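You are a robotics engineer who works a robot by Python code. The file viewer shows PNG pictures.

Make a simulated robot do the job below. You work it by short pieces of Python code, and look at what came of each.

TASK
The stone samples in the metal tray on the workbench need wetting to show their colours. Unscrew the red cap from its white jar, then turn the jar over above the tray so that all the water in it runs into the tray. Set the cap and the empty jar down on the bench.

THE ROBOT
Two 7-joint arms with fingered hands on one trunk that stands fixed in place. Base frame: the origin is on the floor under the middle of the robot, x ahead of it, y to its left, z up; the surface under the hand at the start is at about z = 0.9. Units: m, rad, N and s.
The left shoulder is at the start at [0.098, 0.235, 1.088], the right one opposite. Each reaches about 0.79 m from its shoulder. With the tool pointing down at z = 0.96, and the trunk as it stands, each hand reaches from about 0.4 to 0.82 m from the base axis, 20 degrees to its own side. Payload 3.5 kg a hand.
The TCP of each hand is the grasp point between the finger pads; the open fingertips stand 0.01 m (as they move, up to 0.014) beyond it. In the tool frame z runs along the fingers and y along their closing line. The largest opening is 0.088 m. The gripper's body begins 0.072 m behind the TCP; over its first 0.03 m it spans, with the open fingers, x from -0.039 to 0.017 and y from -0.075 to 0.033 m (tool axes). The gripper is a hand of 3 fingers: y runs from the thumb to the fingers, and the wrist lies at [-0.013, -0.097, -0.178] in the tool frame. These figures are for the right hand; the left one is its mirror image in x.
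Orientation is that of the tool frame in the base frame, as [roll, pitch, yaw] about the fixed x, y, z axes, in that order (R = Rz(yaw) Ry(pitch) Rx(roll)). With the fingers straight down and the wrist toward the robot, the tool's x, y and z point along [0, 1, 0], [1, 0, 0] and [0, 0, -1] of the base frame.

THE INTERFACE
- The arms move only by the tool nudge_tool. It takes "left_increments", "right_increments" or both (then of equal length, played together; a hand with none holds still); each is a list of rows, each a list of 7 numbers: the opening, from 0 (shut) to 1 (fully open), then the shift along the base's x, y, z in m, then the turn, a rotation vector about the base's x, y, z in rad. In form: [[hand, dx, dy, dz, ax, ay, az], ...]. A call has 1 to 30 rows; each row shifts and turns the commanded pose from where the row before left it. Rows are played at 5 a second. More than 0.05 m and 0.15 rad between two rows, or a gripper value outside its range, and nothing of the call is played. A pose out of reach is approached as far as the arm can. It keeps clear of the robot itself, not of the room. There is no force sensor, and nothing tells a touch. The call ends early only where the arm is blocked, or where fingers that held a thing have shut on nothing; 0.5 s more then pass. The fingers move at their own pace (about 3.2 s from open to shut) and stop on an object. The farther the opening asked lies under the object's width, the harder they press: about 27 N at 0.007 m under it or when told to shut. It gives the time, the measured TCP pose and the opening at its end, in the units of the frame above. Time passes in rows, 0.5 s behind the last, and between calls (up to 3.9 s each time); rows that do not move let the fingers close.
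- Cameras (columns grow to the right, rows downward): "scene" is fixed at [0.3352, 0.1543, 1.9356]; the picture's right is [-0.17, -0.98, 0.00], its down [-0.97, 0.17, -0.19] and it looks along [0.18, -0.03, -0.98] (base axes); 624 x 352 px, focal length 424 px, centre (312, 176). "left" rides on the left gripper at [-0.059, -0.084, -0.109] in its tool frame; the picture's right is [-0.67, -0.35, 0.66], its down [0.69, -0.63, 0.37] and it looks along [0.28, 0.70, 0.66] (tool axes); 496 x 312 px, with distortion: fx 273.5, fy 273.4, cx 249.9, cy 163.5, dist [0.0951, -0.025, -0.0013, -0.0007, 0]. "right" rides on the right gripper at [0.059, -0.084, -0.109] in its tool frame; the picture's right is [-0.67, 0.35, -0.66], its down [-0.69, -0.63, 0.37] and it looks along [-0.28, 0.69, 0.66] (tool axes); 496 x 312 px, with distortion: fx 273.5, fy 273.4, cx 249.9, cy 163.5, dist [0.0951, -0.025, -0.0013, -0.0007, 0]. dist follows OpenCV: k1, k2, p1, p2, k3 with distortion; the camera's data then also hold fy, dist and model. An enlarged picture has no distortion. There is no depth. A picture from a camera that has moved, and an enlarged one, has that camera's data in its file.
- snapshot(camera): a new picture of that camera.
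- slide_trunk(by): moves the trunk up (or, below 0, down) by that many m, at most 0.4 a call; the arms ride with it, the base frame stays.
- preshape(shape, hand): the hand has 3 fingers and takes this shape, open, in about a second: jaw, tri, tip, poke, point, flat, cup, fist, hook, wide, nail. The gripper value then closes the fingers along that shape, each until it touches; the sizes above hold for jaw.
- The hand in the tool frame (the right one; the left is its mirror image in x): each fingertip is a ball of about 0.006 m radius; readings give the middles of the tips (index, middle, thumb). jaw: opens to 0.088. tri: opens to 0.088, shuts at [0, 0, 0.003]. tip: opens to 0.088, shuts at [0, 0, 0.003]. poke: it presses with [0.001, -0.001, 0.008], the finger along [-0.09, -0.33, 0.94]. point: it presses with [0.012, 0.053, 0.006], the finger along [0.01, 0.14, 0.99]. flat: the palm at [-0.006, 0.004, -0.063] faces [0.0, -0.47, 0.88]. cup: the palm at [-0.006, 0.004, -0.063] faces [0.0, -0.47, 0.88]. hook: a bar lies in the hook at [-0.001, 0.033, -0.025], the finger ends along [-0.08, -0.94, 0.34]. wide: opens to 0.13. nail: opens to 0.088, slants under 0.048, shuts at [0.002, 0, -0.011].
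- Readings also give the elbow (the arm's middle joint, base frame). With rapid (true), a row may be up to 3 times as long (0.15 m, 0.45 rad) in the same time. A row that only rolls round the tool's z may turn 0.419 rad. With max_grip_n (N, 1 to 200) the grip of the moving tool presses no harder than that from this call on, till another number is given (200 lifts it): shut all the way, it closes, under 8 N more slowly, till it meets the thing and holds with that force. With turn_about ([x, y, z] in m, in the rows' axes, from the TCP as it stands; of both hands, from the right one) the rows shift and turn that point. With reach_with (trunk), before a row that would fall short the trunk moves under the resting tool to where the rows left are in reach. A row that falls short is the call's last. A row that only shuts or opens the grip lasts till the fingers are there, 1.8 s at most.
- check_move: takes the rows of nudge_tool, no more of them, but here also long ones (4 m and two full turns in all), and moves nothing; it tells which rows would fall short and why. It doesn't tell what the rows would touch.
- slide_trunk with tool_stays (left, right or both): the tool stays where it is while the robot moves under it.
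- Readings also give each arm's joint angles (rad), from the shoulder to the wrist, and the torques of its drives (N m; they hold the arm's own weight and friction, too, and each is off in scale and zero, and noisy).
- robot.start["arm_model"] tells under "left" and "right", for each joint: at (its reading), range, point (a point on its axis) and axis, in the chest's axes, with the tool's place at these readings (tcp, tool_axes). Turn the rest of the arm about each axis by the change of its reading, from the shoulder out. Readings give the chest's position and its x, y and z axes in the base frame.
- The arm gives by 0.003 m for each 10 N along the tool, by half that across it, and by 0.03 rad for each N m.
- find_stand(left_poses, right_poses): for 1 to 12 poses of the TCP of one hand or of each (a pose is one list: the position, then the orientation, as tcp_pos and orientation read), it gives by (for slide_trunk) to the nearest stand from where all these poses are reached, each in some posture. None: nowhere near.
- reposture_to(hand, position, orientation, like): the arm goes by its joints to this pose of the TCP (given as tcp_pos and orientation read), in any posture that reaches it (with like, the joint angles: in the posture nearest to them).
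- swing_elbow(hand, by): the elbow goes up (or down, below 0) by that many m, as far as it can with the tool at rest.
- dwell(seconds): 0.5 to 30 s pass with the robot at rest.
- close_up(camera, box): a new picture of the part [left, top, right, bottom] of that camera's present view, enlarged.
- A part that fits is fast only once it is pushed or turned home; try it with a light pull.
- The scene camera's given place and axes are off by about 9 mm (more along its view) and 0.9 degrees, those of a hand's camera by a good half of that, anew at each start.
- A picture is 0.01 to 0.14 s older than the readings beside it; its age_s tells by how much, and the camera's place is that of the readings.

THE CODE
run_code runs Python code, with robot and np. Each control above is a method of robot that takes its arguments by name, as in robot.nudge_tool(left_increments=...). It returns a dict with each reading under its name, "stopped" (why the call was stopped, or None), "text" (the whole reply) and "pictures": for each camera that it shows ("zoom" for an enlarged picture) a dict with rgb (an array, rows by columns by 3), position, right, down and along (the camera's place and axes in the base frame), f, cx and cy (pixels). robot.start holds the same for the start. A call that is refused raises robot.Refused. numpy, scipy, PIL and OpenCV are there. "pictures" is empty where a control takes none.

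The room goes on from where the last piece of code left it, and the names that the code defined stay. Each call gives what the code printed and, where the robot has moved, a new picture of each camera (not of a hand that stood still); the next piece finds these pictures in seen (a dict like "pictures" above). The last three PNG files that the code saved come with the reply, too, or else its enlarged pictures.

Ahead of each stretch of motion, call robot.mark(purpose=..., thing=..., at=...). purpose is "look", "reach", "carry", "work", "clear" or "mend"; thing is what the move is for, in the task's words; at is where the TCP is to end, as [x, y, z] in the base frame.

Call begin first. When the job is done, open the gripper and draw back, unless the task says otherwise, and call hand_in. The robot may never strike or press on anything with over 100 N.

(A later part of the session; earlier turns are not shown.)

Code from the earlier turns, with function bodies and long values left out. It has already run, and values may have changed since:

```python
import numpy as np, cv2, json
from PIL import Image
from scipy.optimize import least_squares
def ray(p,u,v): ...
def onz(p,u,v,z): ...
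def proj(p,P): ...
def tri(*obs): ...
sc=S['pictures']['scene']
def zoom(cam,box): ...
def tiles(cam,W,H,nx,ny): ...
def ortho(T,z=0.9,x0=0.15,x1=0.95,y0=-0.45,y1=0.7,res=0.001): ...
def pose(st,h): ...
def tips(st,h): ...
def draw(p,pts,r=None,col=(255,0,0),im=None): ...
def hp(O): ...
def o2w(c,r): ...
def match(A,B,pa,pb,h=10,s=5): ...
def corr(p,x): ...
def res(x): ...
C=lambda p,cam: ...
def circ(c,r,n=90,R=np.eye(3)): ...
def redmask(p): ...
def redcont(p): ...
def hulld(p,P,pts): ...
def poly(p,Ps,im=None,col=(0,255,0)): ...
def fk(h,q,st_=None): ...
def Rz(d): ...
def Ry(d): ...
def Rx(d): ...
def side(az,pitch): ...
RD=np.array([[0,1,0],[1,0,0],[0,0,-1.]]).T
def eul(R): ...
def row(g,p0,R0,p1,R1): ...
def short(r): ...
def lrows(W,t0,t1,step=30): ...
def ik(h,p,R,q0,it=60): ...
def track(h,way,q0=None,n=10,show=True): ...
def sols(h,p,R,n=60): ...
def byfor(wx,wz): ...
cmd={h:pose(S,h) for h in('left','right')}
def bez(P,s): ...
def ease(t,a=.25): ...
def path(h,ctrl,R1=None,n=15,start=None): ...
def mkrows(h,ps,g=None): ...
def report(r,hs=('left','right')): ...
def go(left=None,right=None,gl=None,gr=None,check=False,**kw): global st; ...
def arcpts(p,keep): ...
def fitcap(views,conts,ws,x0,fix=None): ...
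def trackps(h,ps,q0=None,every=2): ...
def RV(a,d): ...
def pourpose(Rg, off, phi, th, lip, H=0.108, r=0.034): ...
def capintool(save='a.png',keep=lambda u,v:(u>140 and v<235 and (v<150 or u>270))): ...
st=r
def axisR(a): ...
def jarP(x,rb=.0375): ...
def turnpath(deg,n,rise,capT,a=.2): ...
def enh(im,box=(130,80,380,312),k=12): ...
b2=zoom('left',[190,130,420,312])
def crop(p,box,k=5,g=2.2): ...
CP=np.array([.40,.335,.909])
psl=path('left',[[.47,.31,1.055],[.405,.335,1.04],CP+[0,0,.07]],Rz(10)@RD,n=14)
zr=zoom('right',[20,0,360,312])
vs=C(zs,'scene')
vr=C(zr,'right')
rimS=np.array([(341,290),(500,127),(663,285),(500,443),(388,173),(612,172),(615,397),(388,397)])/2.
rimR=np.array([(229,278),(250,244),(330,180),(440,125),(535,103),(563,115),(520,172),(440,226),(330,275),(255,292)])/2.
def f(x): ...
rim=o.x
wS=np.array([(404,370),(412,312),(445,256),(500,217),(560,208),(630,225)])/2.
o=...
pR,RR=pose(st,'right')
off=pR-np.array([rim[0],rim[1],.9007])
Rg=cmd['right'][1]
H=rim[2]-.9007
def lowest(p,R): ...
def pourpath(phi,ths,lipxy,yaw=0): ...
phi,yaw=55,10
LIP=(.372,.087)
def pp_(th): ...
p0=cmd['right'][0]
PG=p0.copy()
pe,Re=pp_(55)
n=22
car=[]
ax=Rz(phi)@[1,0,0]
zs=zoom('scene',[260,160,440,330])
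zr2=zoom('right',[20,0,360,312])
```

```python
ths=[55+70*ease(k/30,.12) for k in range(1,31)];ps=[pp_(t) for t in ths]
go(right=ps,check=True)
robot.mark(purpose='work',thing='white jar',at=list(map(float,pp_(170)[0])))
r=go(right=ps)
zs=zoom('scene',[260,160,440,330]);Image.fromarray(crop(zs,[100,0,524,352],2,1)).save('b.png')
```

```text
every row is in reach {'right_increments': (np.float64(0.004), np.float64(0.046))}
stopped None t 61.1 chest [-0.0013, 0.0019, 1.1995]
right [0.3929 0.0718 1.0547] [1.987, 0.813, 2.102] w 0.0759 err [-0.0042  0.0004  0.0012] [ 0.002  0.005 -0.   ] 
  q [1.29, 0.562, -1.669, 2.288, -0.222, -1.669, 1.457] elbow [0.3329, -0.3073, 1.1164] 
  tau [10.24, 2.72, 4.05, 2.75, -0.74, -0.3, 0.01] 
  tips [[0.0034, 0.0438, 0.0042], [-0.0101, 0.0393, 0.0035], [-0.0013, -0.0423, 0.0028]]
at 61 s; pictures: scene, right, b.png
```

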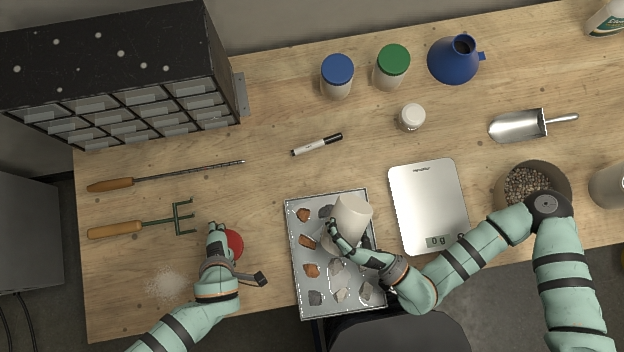

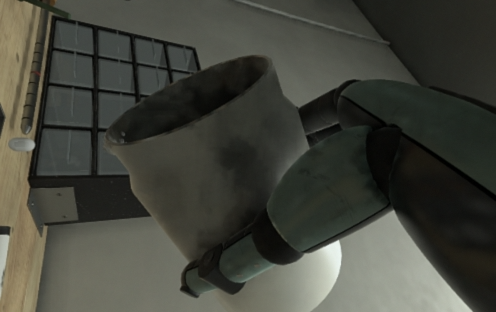

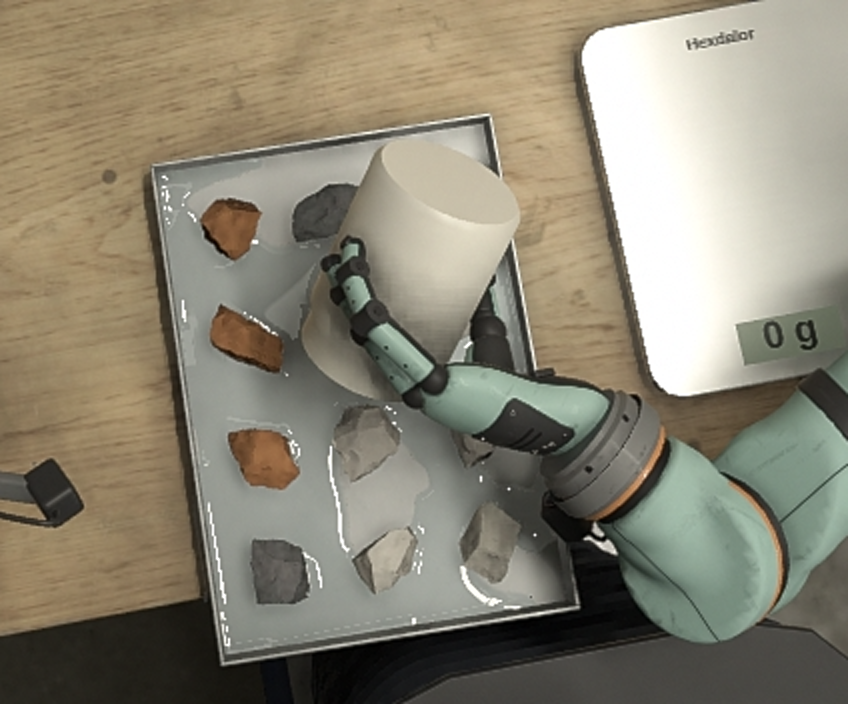

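```python
ths=[125+47*ease(k/12,.25) for k in range(1,13)];ps=[pp_(t) for t in ths];ps+=[ps[-1]]*12
go(right=ps,check=True)
robot.mark(purpose='work',thing='white jar',at=list(map(float,ps[-1][0])))
r=go(right=ps)
zs=zoom('scene',[260,160,440,330]);Image.fromarray(crop(zs,[100,0,524,352],2,1)).save('b.png')
zr2=zoom('right',[20,0,360,312]);Image.fromarray(crop(zr2,[0,0,496,312],2,1.8)).save('a.png')
```

```text
every row is in reach {'right_increments': (np.float64(0.007), np.float64(0.091))}
stopped None t 65.9 chest [-0.0015, 0.0014, 1.2008]
right [0.348  0.1003 1.0848] [0.353, 1.262, 0.59] w 0.0759 err [-0.0051 -0.0019  0.0017] [-0.002  0.003 -0.004] 
  q [1.518, 0.386, -1.906, 2.258, -0.267, -1.874, 0.937] elbow [0.3549, -0.2405, 1.1639] 
  tau [10.58, 2.5, 4.13, 2.18, -0.63, -0.4, 0.02] 
  tips [[0.0053, 0.0438, 0.0042], [-0.0101, 0.0393, 0.0035], [-0.0003, -0.0429, 0.003]]
at 66 s; pictures: scene, right, b.png, a.png
```

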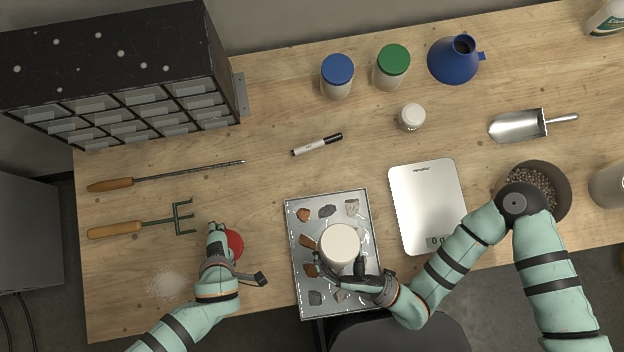

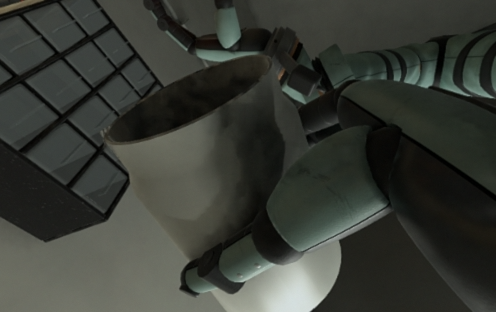

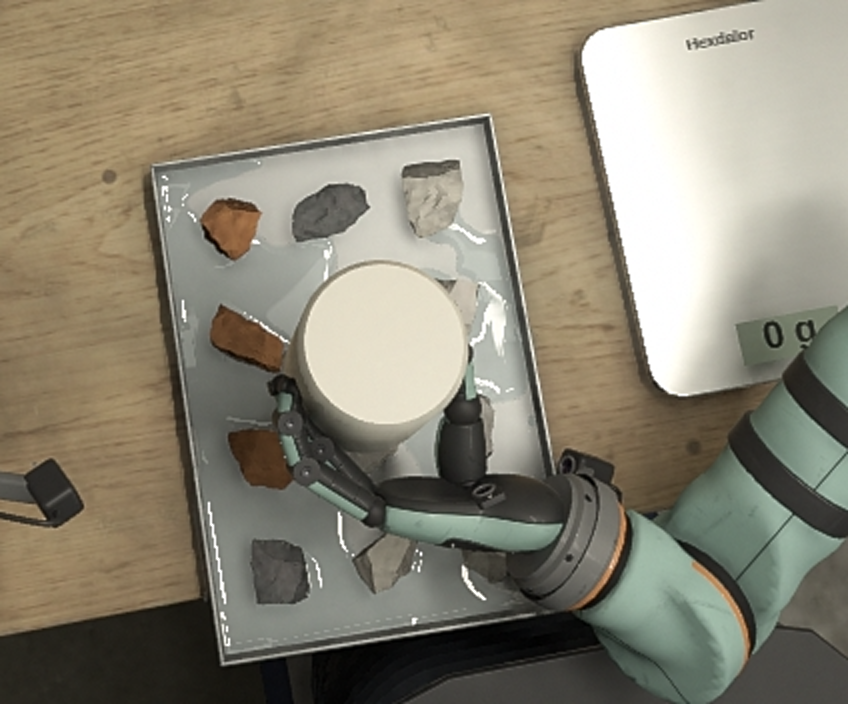

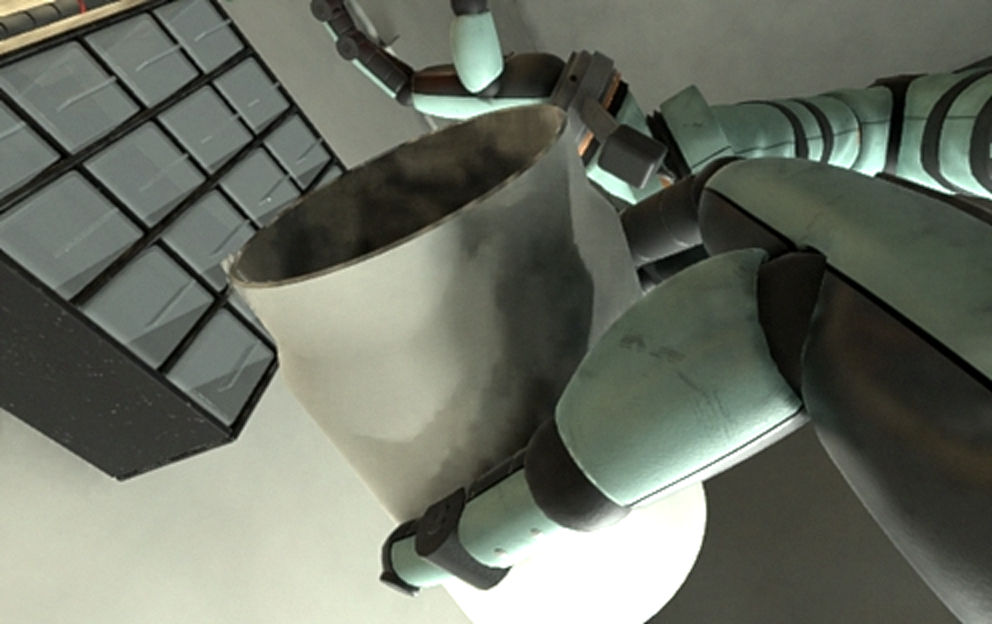

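```python
r=robot.dwell(seconds=2);st=r
zr3=zoom('right',[70,90,170,170]);Image.fromarray(crop(zr3,[0,0,496,312],1,1.8)).save('c.png')
p0=cmd['right'][0];n=30;back=[];PE=PG+[0,0,.012]
for k in range(1,n+1):
    s=ease((k-3)/(n-3),.3);u=ease(k/26,.17)
    back.append((bez([p0,[.39,.085,1.09],[.44,.10,1.07],PE+[-.005,-.01,.11],PE],s),RV(ax,-172*(1-u))@Rz(yaw*(1-u))@Rg))
for k,(p,R) in list(enumerate(back))[::2]:
    Q=R@Rg.T;print(k,p.round(3),round(np.degrees(np.arccos(np.clip(Q[2,2],-1,1)))),(p+Q@(np.array([0,0,H])-off)).round(3),lowest(p,R))
q=trackps('right',back,every=5);go(right=back,check=True)
```

```text
0 [0.353 0.102 1.083] 171 [0.344 0.107 1.025] {'cam': array([0.286, 0.009, 0.963]), 'wr': np.float64(0.98), 'jar': np.float64(1.02)}
2 [0.353 0.102 1.083] 164 [0.338 0.111 1.027] {'cam': array([0.277, 0.016, 0.963]), 'wr': np.float64(0.985), 'jar': np.float64(1.017)}
4 [0.355 0.101 1.083] 150 [0.329 0.118 1.033] {'cam': array([0.262, 0.027, 0.969]), 'wr': np.float64(0.997), 'jar': np.float64(1.016)}
6 [0.361 0.099 1.084] 134 [0.325 0.123 1.044] {'cam': array([0.249, 0.038, 0.981]), 'wr': np.float64(1.011), 'jar': np.float64(1.019)}
8 [0.372 0.097 1.084] 118 [0.328 0.126 1.058] {'cam': array([0.245, 0.047, 0.998]), 'wr': np.float64(1.025), 'jar': np.float64(1.027)}
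10 [0.388 0.099 1.083] 102 [0.34  0.131 1.072] {'cam': array([0.25 , 0.057, 1.018]), 'wr': np.float64(1.038), 'jar': np.float64(1.038)}
12 [0.409 0.108 1.08 ] 86 [0.36  0.14  1.085] {'cam': array([0.265, 0.071, 1.039]), 'wr': np.float64(1.047), 'jar': np.float64(1.039)}
14 [0.432 0.124 1.075] 70 [0.386 0.154 1.096] {'cam': array([0.287, 0.088, 1.06 ]), 'wr': np.float64(1.053), 'jar': np.float64(1.022)}
16 [0.456 0.146 1.067] 54 [0.416 0.172 1.103] {'cam': array([0.315, 0.108, 1.077]), 'wr': np.float64(1.054), 'jar': np.float64(1.007)}
18 [0.479 0.173 1.056] 38 [0.449 0.192 1.103] {'cam': array([0.348, 0.129, 1.089]), 'wr': np.float64(1.049), 'jar': np.float64(0.993)}
20 [0.501 0.201 1.04 ] 22 [0.483 0.212 1.095] {'cam': array([0.385, 0.147, 1.092]), 'wr': np.float64(1.037), 'jar': np.float64(0.979)}
22 [0.518 0.226 1.017] 8 [0.511 0.228 1.075] {'cam': array([0.418, 0.161, 1.083]), 'wr': np.float64(1.016), 'jar': np.float64(0.962)}
24 [0.528 0.24  0.993] 1 [0.527 0.238 1.052] {'cam': array([0.436, 0.169, 1.064]), 'wr': np.float64(0.993), 'jar': np.float64(0.942)}
26 [0.531 0.246 0.974] 0 [0.531 0.244 1.033] {'cam': array([0.441, 0.175, 1.046]), 'wr': np.float64(0.974), 'jar': np.float64(0.924)}
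28 [0.532 0.248 0.963] 0 [0.532 0.246 1.022] {'cam': array([0.442, 0.176, 1.035]), 'wr': np.float64(0.963), 'jar': np.float64(0.913)}
0 [0.353 0.102 1.083] [ 1.52  0.39 -1.91  2.23 -0.28 -1.85  0.97] 0.0001 elbow [ 0.35 -0.24  1.16] wrist [ 0.21 -0.03  1.03]
5 [0.357 0.1   1.084] [ 1.36  0.43 -1.71  2.28 -0.23 -1.78  1.23] 0.0 elbow [ 0.34 -0.26  1.13] wrist [ 0.2  -0.03  1.06]
10 [0.388 0.099 1.083] [ 1.19  0.5  -1.44  2.29 -0.09 -1.59  1.6 ] 0.0 elbow [ 0.33 -0.3   1.09] wrist [ 0.23 -0.03  1.09]
15 [0.444 0.134 1.071] [ 1.1   0.42 -1.19  2.06  0.08 -1.31  1.94] 0.0 elbow [ 0.32 -0.28  1.07] wrist [ 0.3  -0.    1.11]
20 [0.501 0.201 1.04 ] [ 1.06  0.2  -1.03  1.62  0.22 -0.96  2.2 ] 0.0 elbow [ 0.31 -0.22  1.04] wrist [0.38 0.05 1.09]
25 [0.53  0.244 0.983] [ 1.05  0.02 -0.98  1.22  0.22 -0.64  2.3 ] 0.0 elbow [ 0.29 -0.17  1.03] wrist [0.42 0.08 1.04]
29 [0.532 0.248 0.962] [ 1.03 -0.01 -0.99  1.13  0.15 -0.56  2.3 ] 0.0 elbow [ 0.29 -0.17  1.03] wrist [0.42 0.09 1.02]
every row is in reach {'right_increments': (np.float64(0.02), np.float64(0.139))}
at 68 s; pictures: scene, c.png
```

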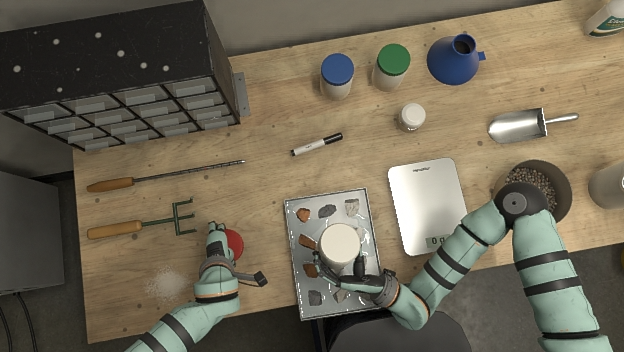

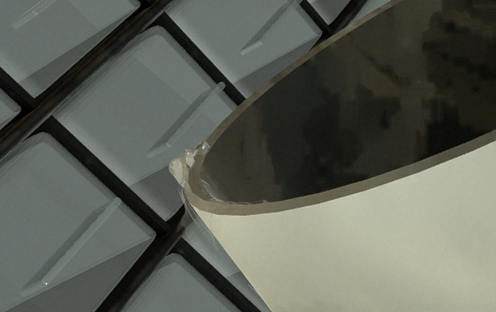

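```python
psl=[cmd['left']]*14+path('left',[CP],n=12);psl+=[psl[-1]]*4
go(left=psl,right=back,check=True)
robot.mark(purpose='carry',thing='red cap and empty jar',at=list(map(float,PG)))
r=go(left=psl,right=back)
zs=zoom('scene',[225,150,310,220]);Image.fromarray(crop(zs,[0,0,624,352],2,1.3)).save('a.png')
zr2=zoom('right',[20,0,360,312]);b3=zoom('left',[190,130,420,312])
Image.fromarray(np.vstack([np.hstack([zr['rgb'],zr2['rgb']]),np.hstack([b2['rgb'],b3['rgb']])])).save('b.png')
```

```text
every row is in reach {'left_increments': (np.float64(0.008), np.float64(0.0)), 'right_increments': (np.float64(0.02), np.float64(0.139))}
stopped None t 74.3 chest [-0.0016, 0.0013, 1.1997]
left [0.3975 0.3325 0.9121] [-3.138, -0.001, 1.748] w 0.0723 err [-0.0025 -0.0025  0.0031] [0.    0.004 0.003] 
  q [1.656, 1.569, -2.176, 2.325, 0.695, -1.012, 2.117] elbow [0.178, 0.5049, 1.2825] 
  tau [6.63, 2.08, 4.07, 0.06, -0.22, -0.09, 0.08] 
  tips [[-0.0049, 0.0367, 0.004], [0.0094, 0.0379, 0.0041], [-0.0002, -0.0446, 0.0033]]
right [0.5293 0.2454 0.963 ] [3.135, -1.188, 1.492] w 0.0759 err [-0.0032 -0.0024  0.0013] [ 0.001 -0.003  0.002] 
  q [1.009, 0.002, -0.979, 1.187, 0.154, -0.59, 2.286] elbow [0.2828, -0.1695, 1.0212] 
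  tau [12.91, -0.77, 3.22, 4.27, -0.16, 0.42, 0.06] 
  tips [[0.0053, 0.0438, 0.0042], [-0.0101, 0.0393, 0.0035], [-0.0011, -0.0431, 0.0029]]
at 74 s; pictures: scene, right, left, a.png, b.png
```

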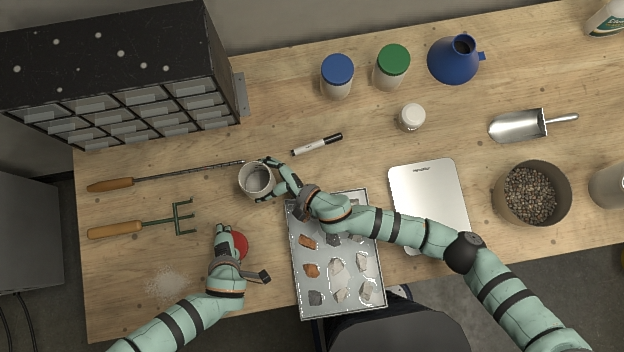

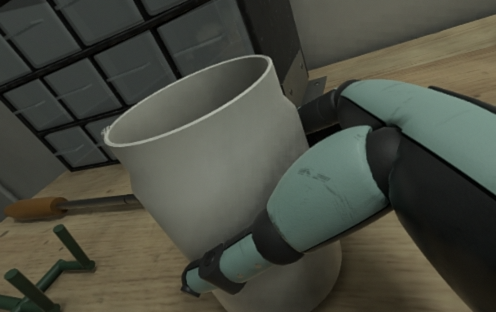

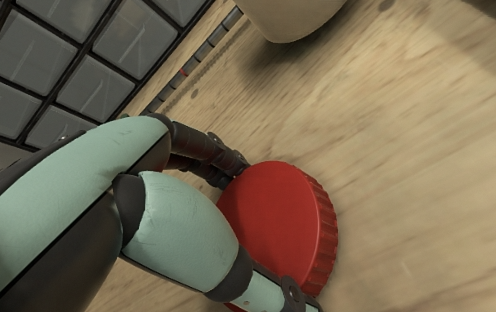

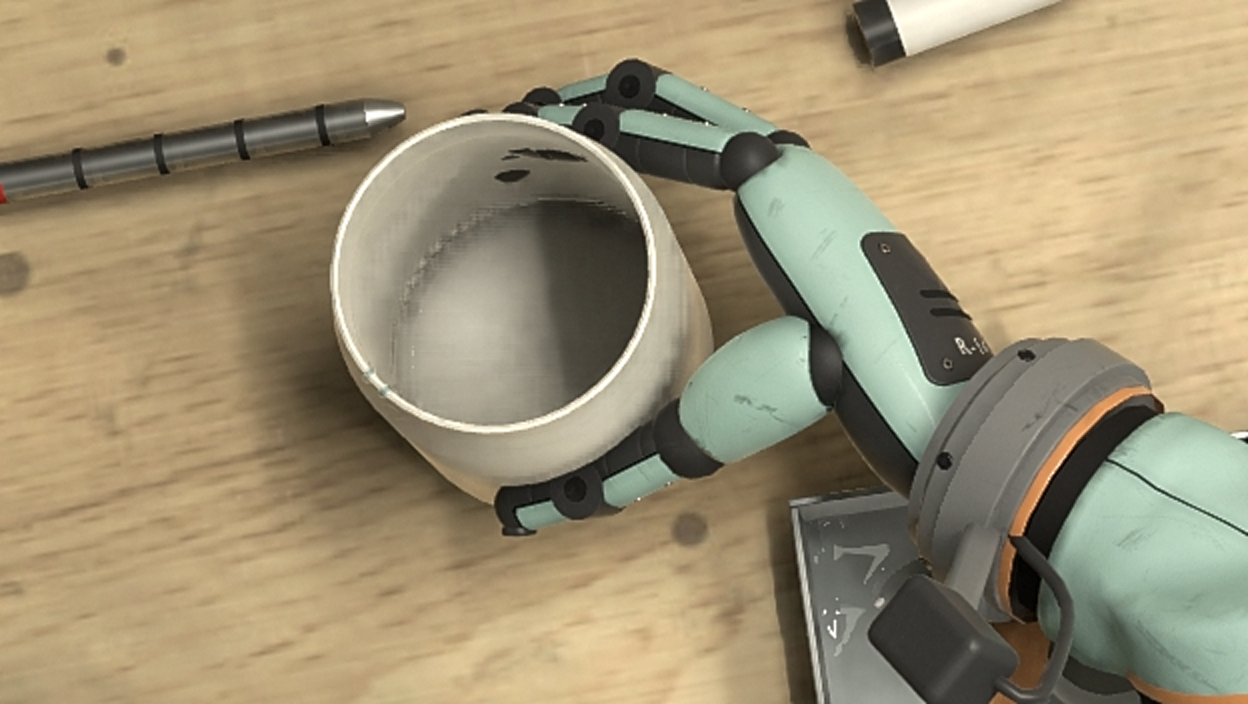

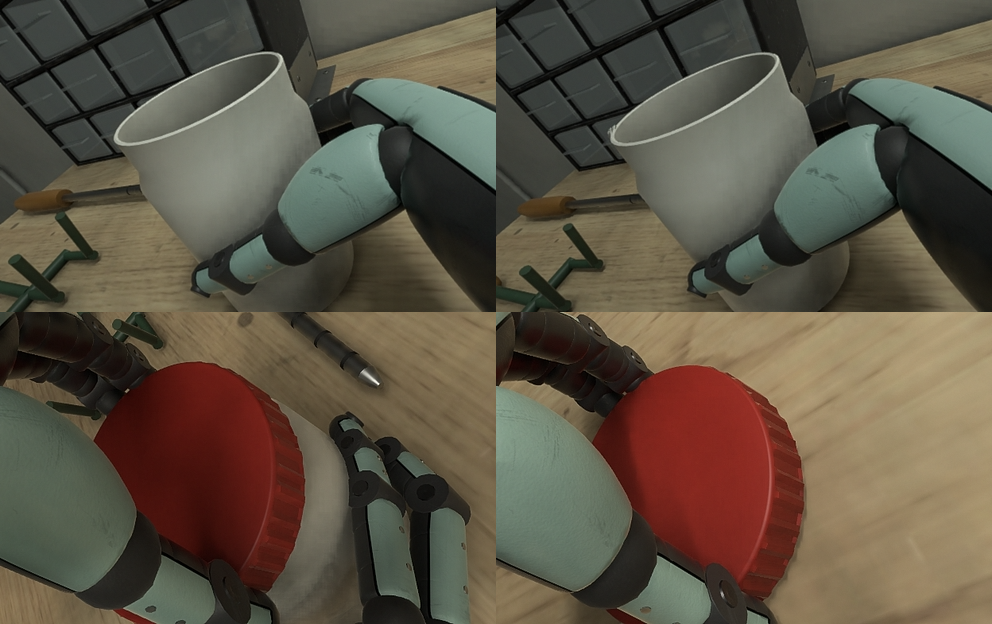

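```python
robot.mark(purpose='carry',thing='empty jar',at=list(map(float,PG)))
r=go(left=path('left',[CP-[0,0,.0006]],n=4),right=path('right',[PG-[0,0,.0003]],n=4))
pl0=cmd['left'][0];pr0=cmd['right'][0];zt=Rg[:,2]
psl=[cmd['left']]*2+path('left',[pl0+[0,0,.08],pl0+[-.01,.02,.16]],n=14)
psr=[cmd['right']]*2+path('right',[pr0-.07*zt,pr0-.11*zt+[0,0,.01],pr0-.125*zt+[0,0,.08]],n=14)
trackps('right',psr,every=3);go(left=psl,right=psr,gl=1,gr=1,check=True)
if not r['stopped']:
    robot.mark(purpose='clear',thing='red cap and empty jar',at=list(map(float,psr[-1][0])))
    r=go(left=psl,right=psr,gl=1,gr=1)
    zs=zoom('scene',[190,140,400,330]);Image.fromarray(crop(zs,[100,0,524,352],2,1.1)).save('a.png')
    now=robot.snapshot(camera='scene')['pictures']['scene']
    Image.fromarray(np.vstack([sc['rgb'],now['rgb']])).save('b.png')
```

```text
stopped None t 75.4 chest [-0.0016, 0.0013, 1.1996]
left [0.3973 0.3327 0.9123] [-3.138, -0.001, 1.748] w 0.0723 err [-0.0027 -0.0023  0.0039] [0.    0.004 0.003] 
  q [1.656, 1.571, -2.176, 2.325, 0.696, -1.012, 2.115] elbow [0.1737, 0.5033, 1.2849] 
  tau [7.16, 2.79, 3.84, 0.29, -0.21, -0.08, 0.05] 
  tips [[-0.0049, 0.0367, 0.004], [0.0094, 0.0379, 0.0041], [-0.0002, -0.0446, 0.0033]]
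right [0.5298 0.2464 0.9517] [3.139, -1.188, 1.488] w 0.0759 err [-0.0027 -0.0014  0.0023] [ 0.001 -0.001  0.002] 
  q [0.988, -0.012, -0.977, 1.157, 0.117, -0.557, 2.283] elbow [0.2803, -0.1686, 1.0172] 
  tau [12.22, -0.86, 3.21, 4.69, -0.2, 0.39, 0.02] 
  tips [[0.0053, 0.0438, 0.0042], [-0.0101, 0.0393, 0.0035], [-0.0011, -0.0431, 0.0029]]
0 [0.532 0.248 0.949] [ 1.01 -0.03 -0.98  1.1   0.11 -0.53  2.28] 0.0 elbow [ 0.28 -0.16  1.02] wrist [0.42 0.09 1.  ]
3 [0.532 0.237 0.954] [ 1.    0.01 -0.98  1.16  0.14 -0.56  2.28] 0.0 elbow [ 0.28 -0.17  1.02] wrist [0.42 0.08 1.01]
6 [0.528 0.196 0.975] [ 0.97  0.17 -0.99  1.39  0.26 -0.65  2.27] 0.0 elbow [ 0.29 -0.22  1.02] wrist [0.42 0.04 1.03]
9 [0.525 0.161 1.006] [ 0.98  0.3  -0.97  1.57  0.38 -0.75  2.28] 0.0 elbow [ 0.3  -0.26  1.03] wrist [0.41 0.   1.06]
12 [0.523 0.138 1.051] [ 1.03  0.39 -0.94  1.7   0.52 -0.85  2.29] 0.0 elbow [ 0.31 -0.28  1.05] wrist [ 0.41 -0.02  1.11]
15 [0.522 0.132 1.076] [ 1.07  0.43 -0.92  1.75  0.59 -0.9   2.3 ] 0.0 elbow [ 0.32 -0.29  1.06] wrist [ 0.41 -0.03  1.13]
every row is in reach {'left_increments': (np.float64(0.016), np.float64(0.0)), 'right_increments': (np.float64(0.018), np.float64(0.0))}
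stopped None t 81.3 chest [-0.0016, 0.0008, 1.1993]
left [0.3895 0.3532 1.0703] [-3.138, 0.001, 1.748] w 0.0814 err [-0.0005 -0.0018  0.0019] [-0.002  0.003  0.003] 
  q [2.072, 1.958, -2.002, 2.421, 1.492, -1.237, 1.511] elbow [0.0662, 0.5226, 1.302] 
  tau [5.08, -1.74, 5.25, -0.87, -0.13, -0.02, 0.01] 
  tips [[-0.005, 0.0476, 0.0024], [0.0103, 0.0501, 0.0041], [-0.0004, -0.0499, 0.0013]]
right [0.5204 0.1309 1.0777] [3.135, -1.186, 1.492] w 0.0806 err [-0.002  -0.0014  0.0015] [-0.001 -0.002  0.002] 
  q [1.065, 0.44, -0.913, 1.784, 0.595, -0.923, 2.316] elbow [0.3154, -0.2963, 1.0637] 
  tau [12.27, 2.36, 4.78, 2.99, -0.38, 0.46, 0.0] 
  tips [[0.0052, 0.0503, 0.002], [-0.0089, 0.0499, 0.0043], [0.0001, -0.05, 0.0006]]
at 82 s; pictures: scene, right, left, a.png, b.png
```

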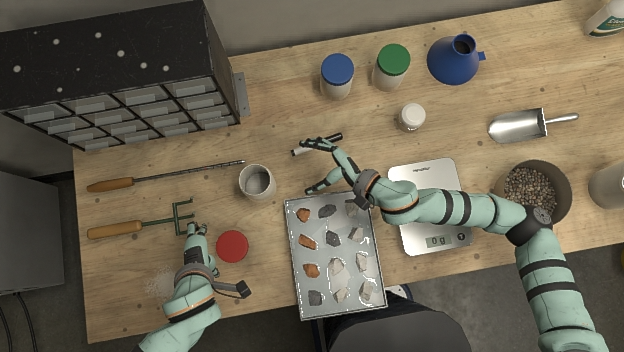

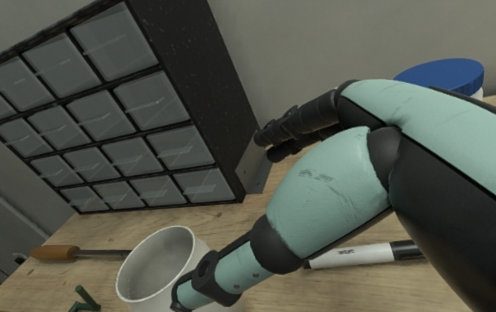

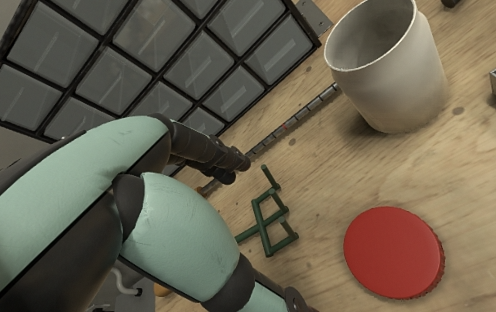

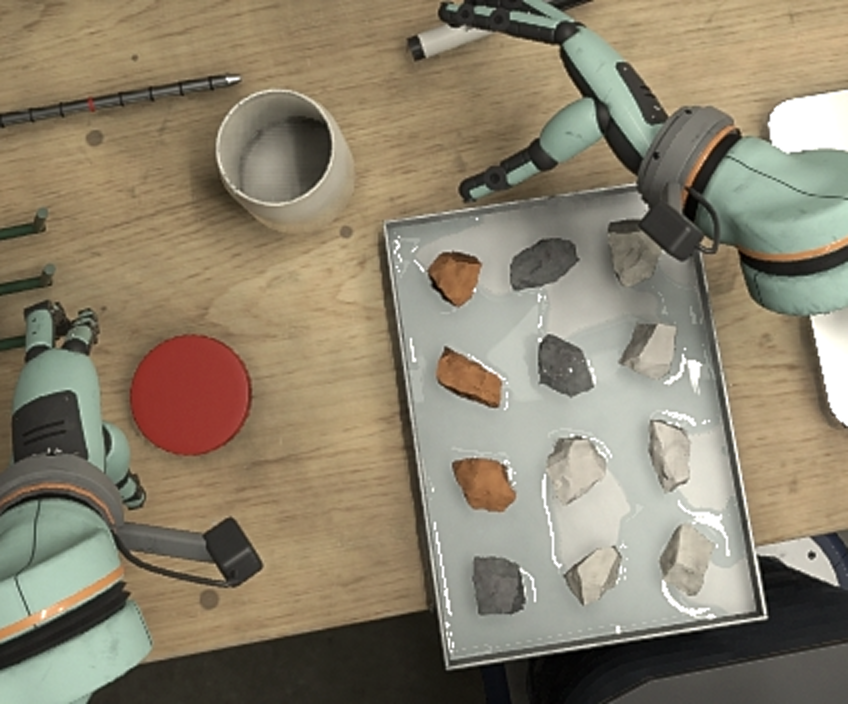

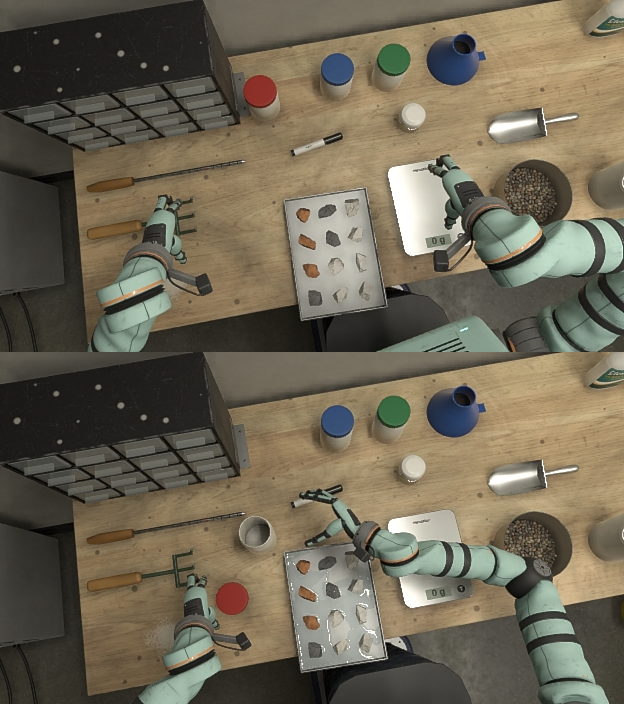

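Request:
hand_in()

```text
Handed in.
```

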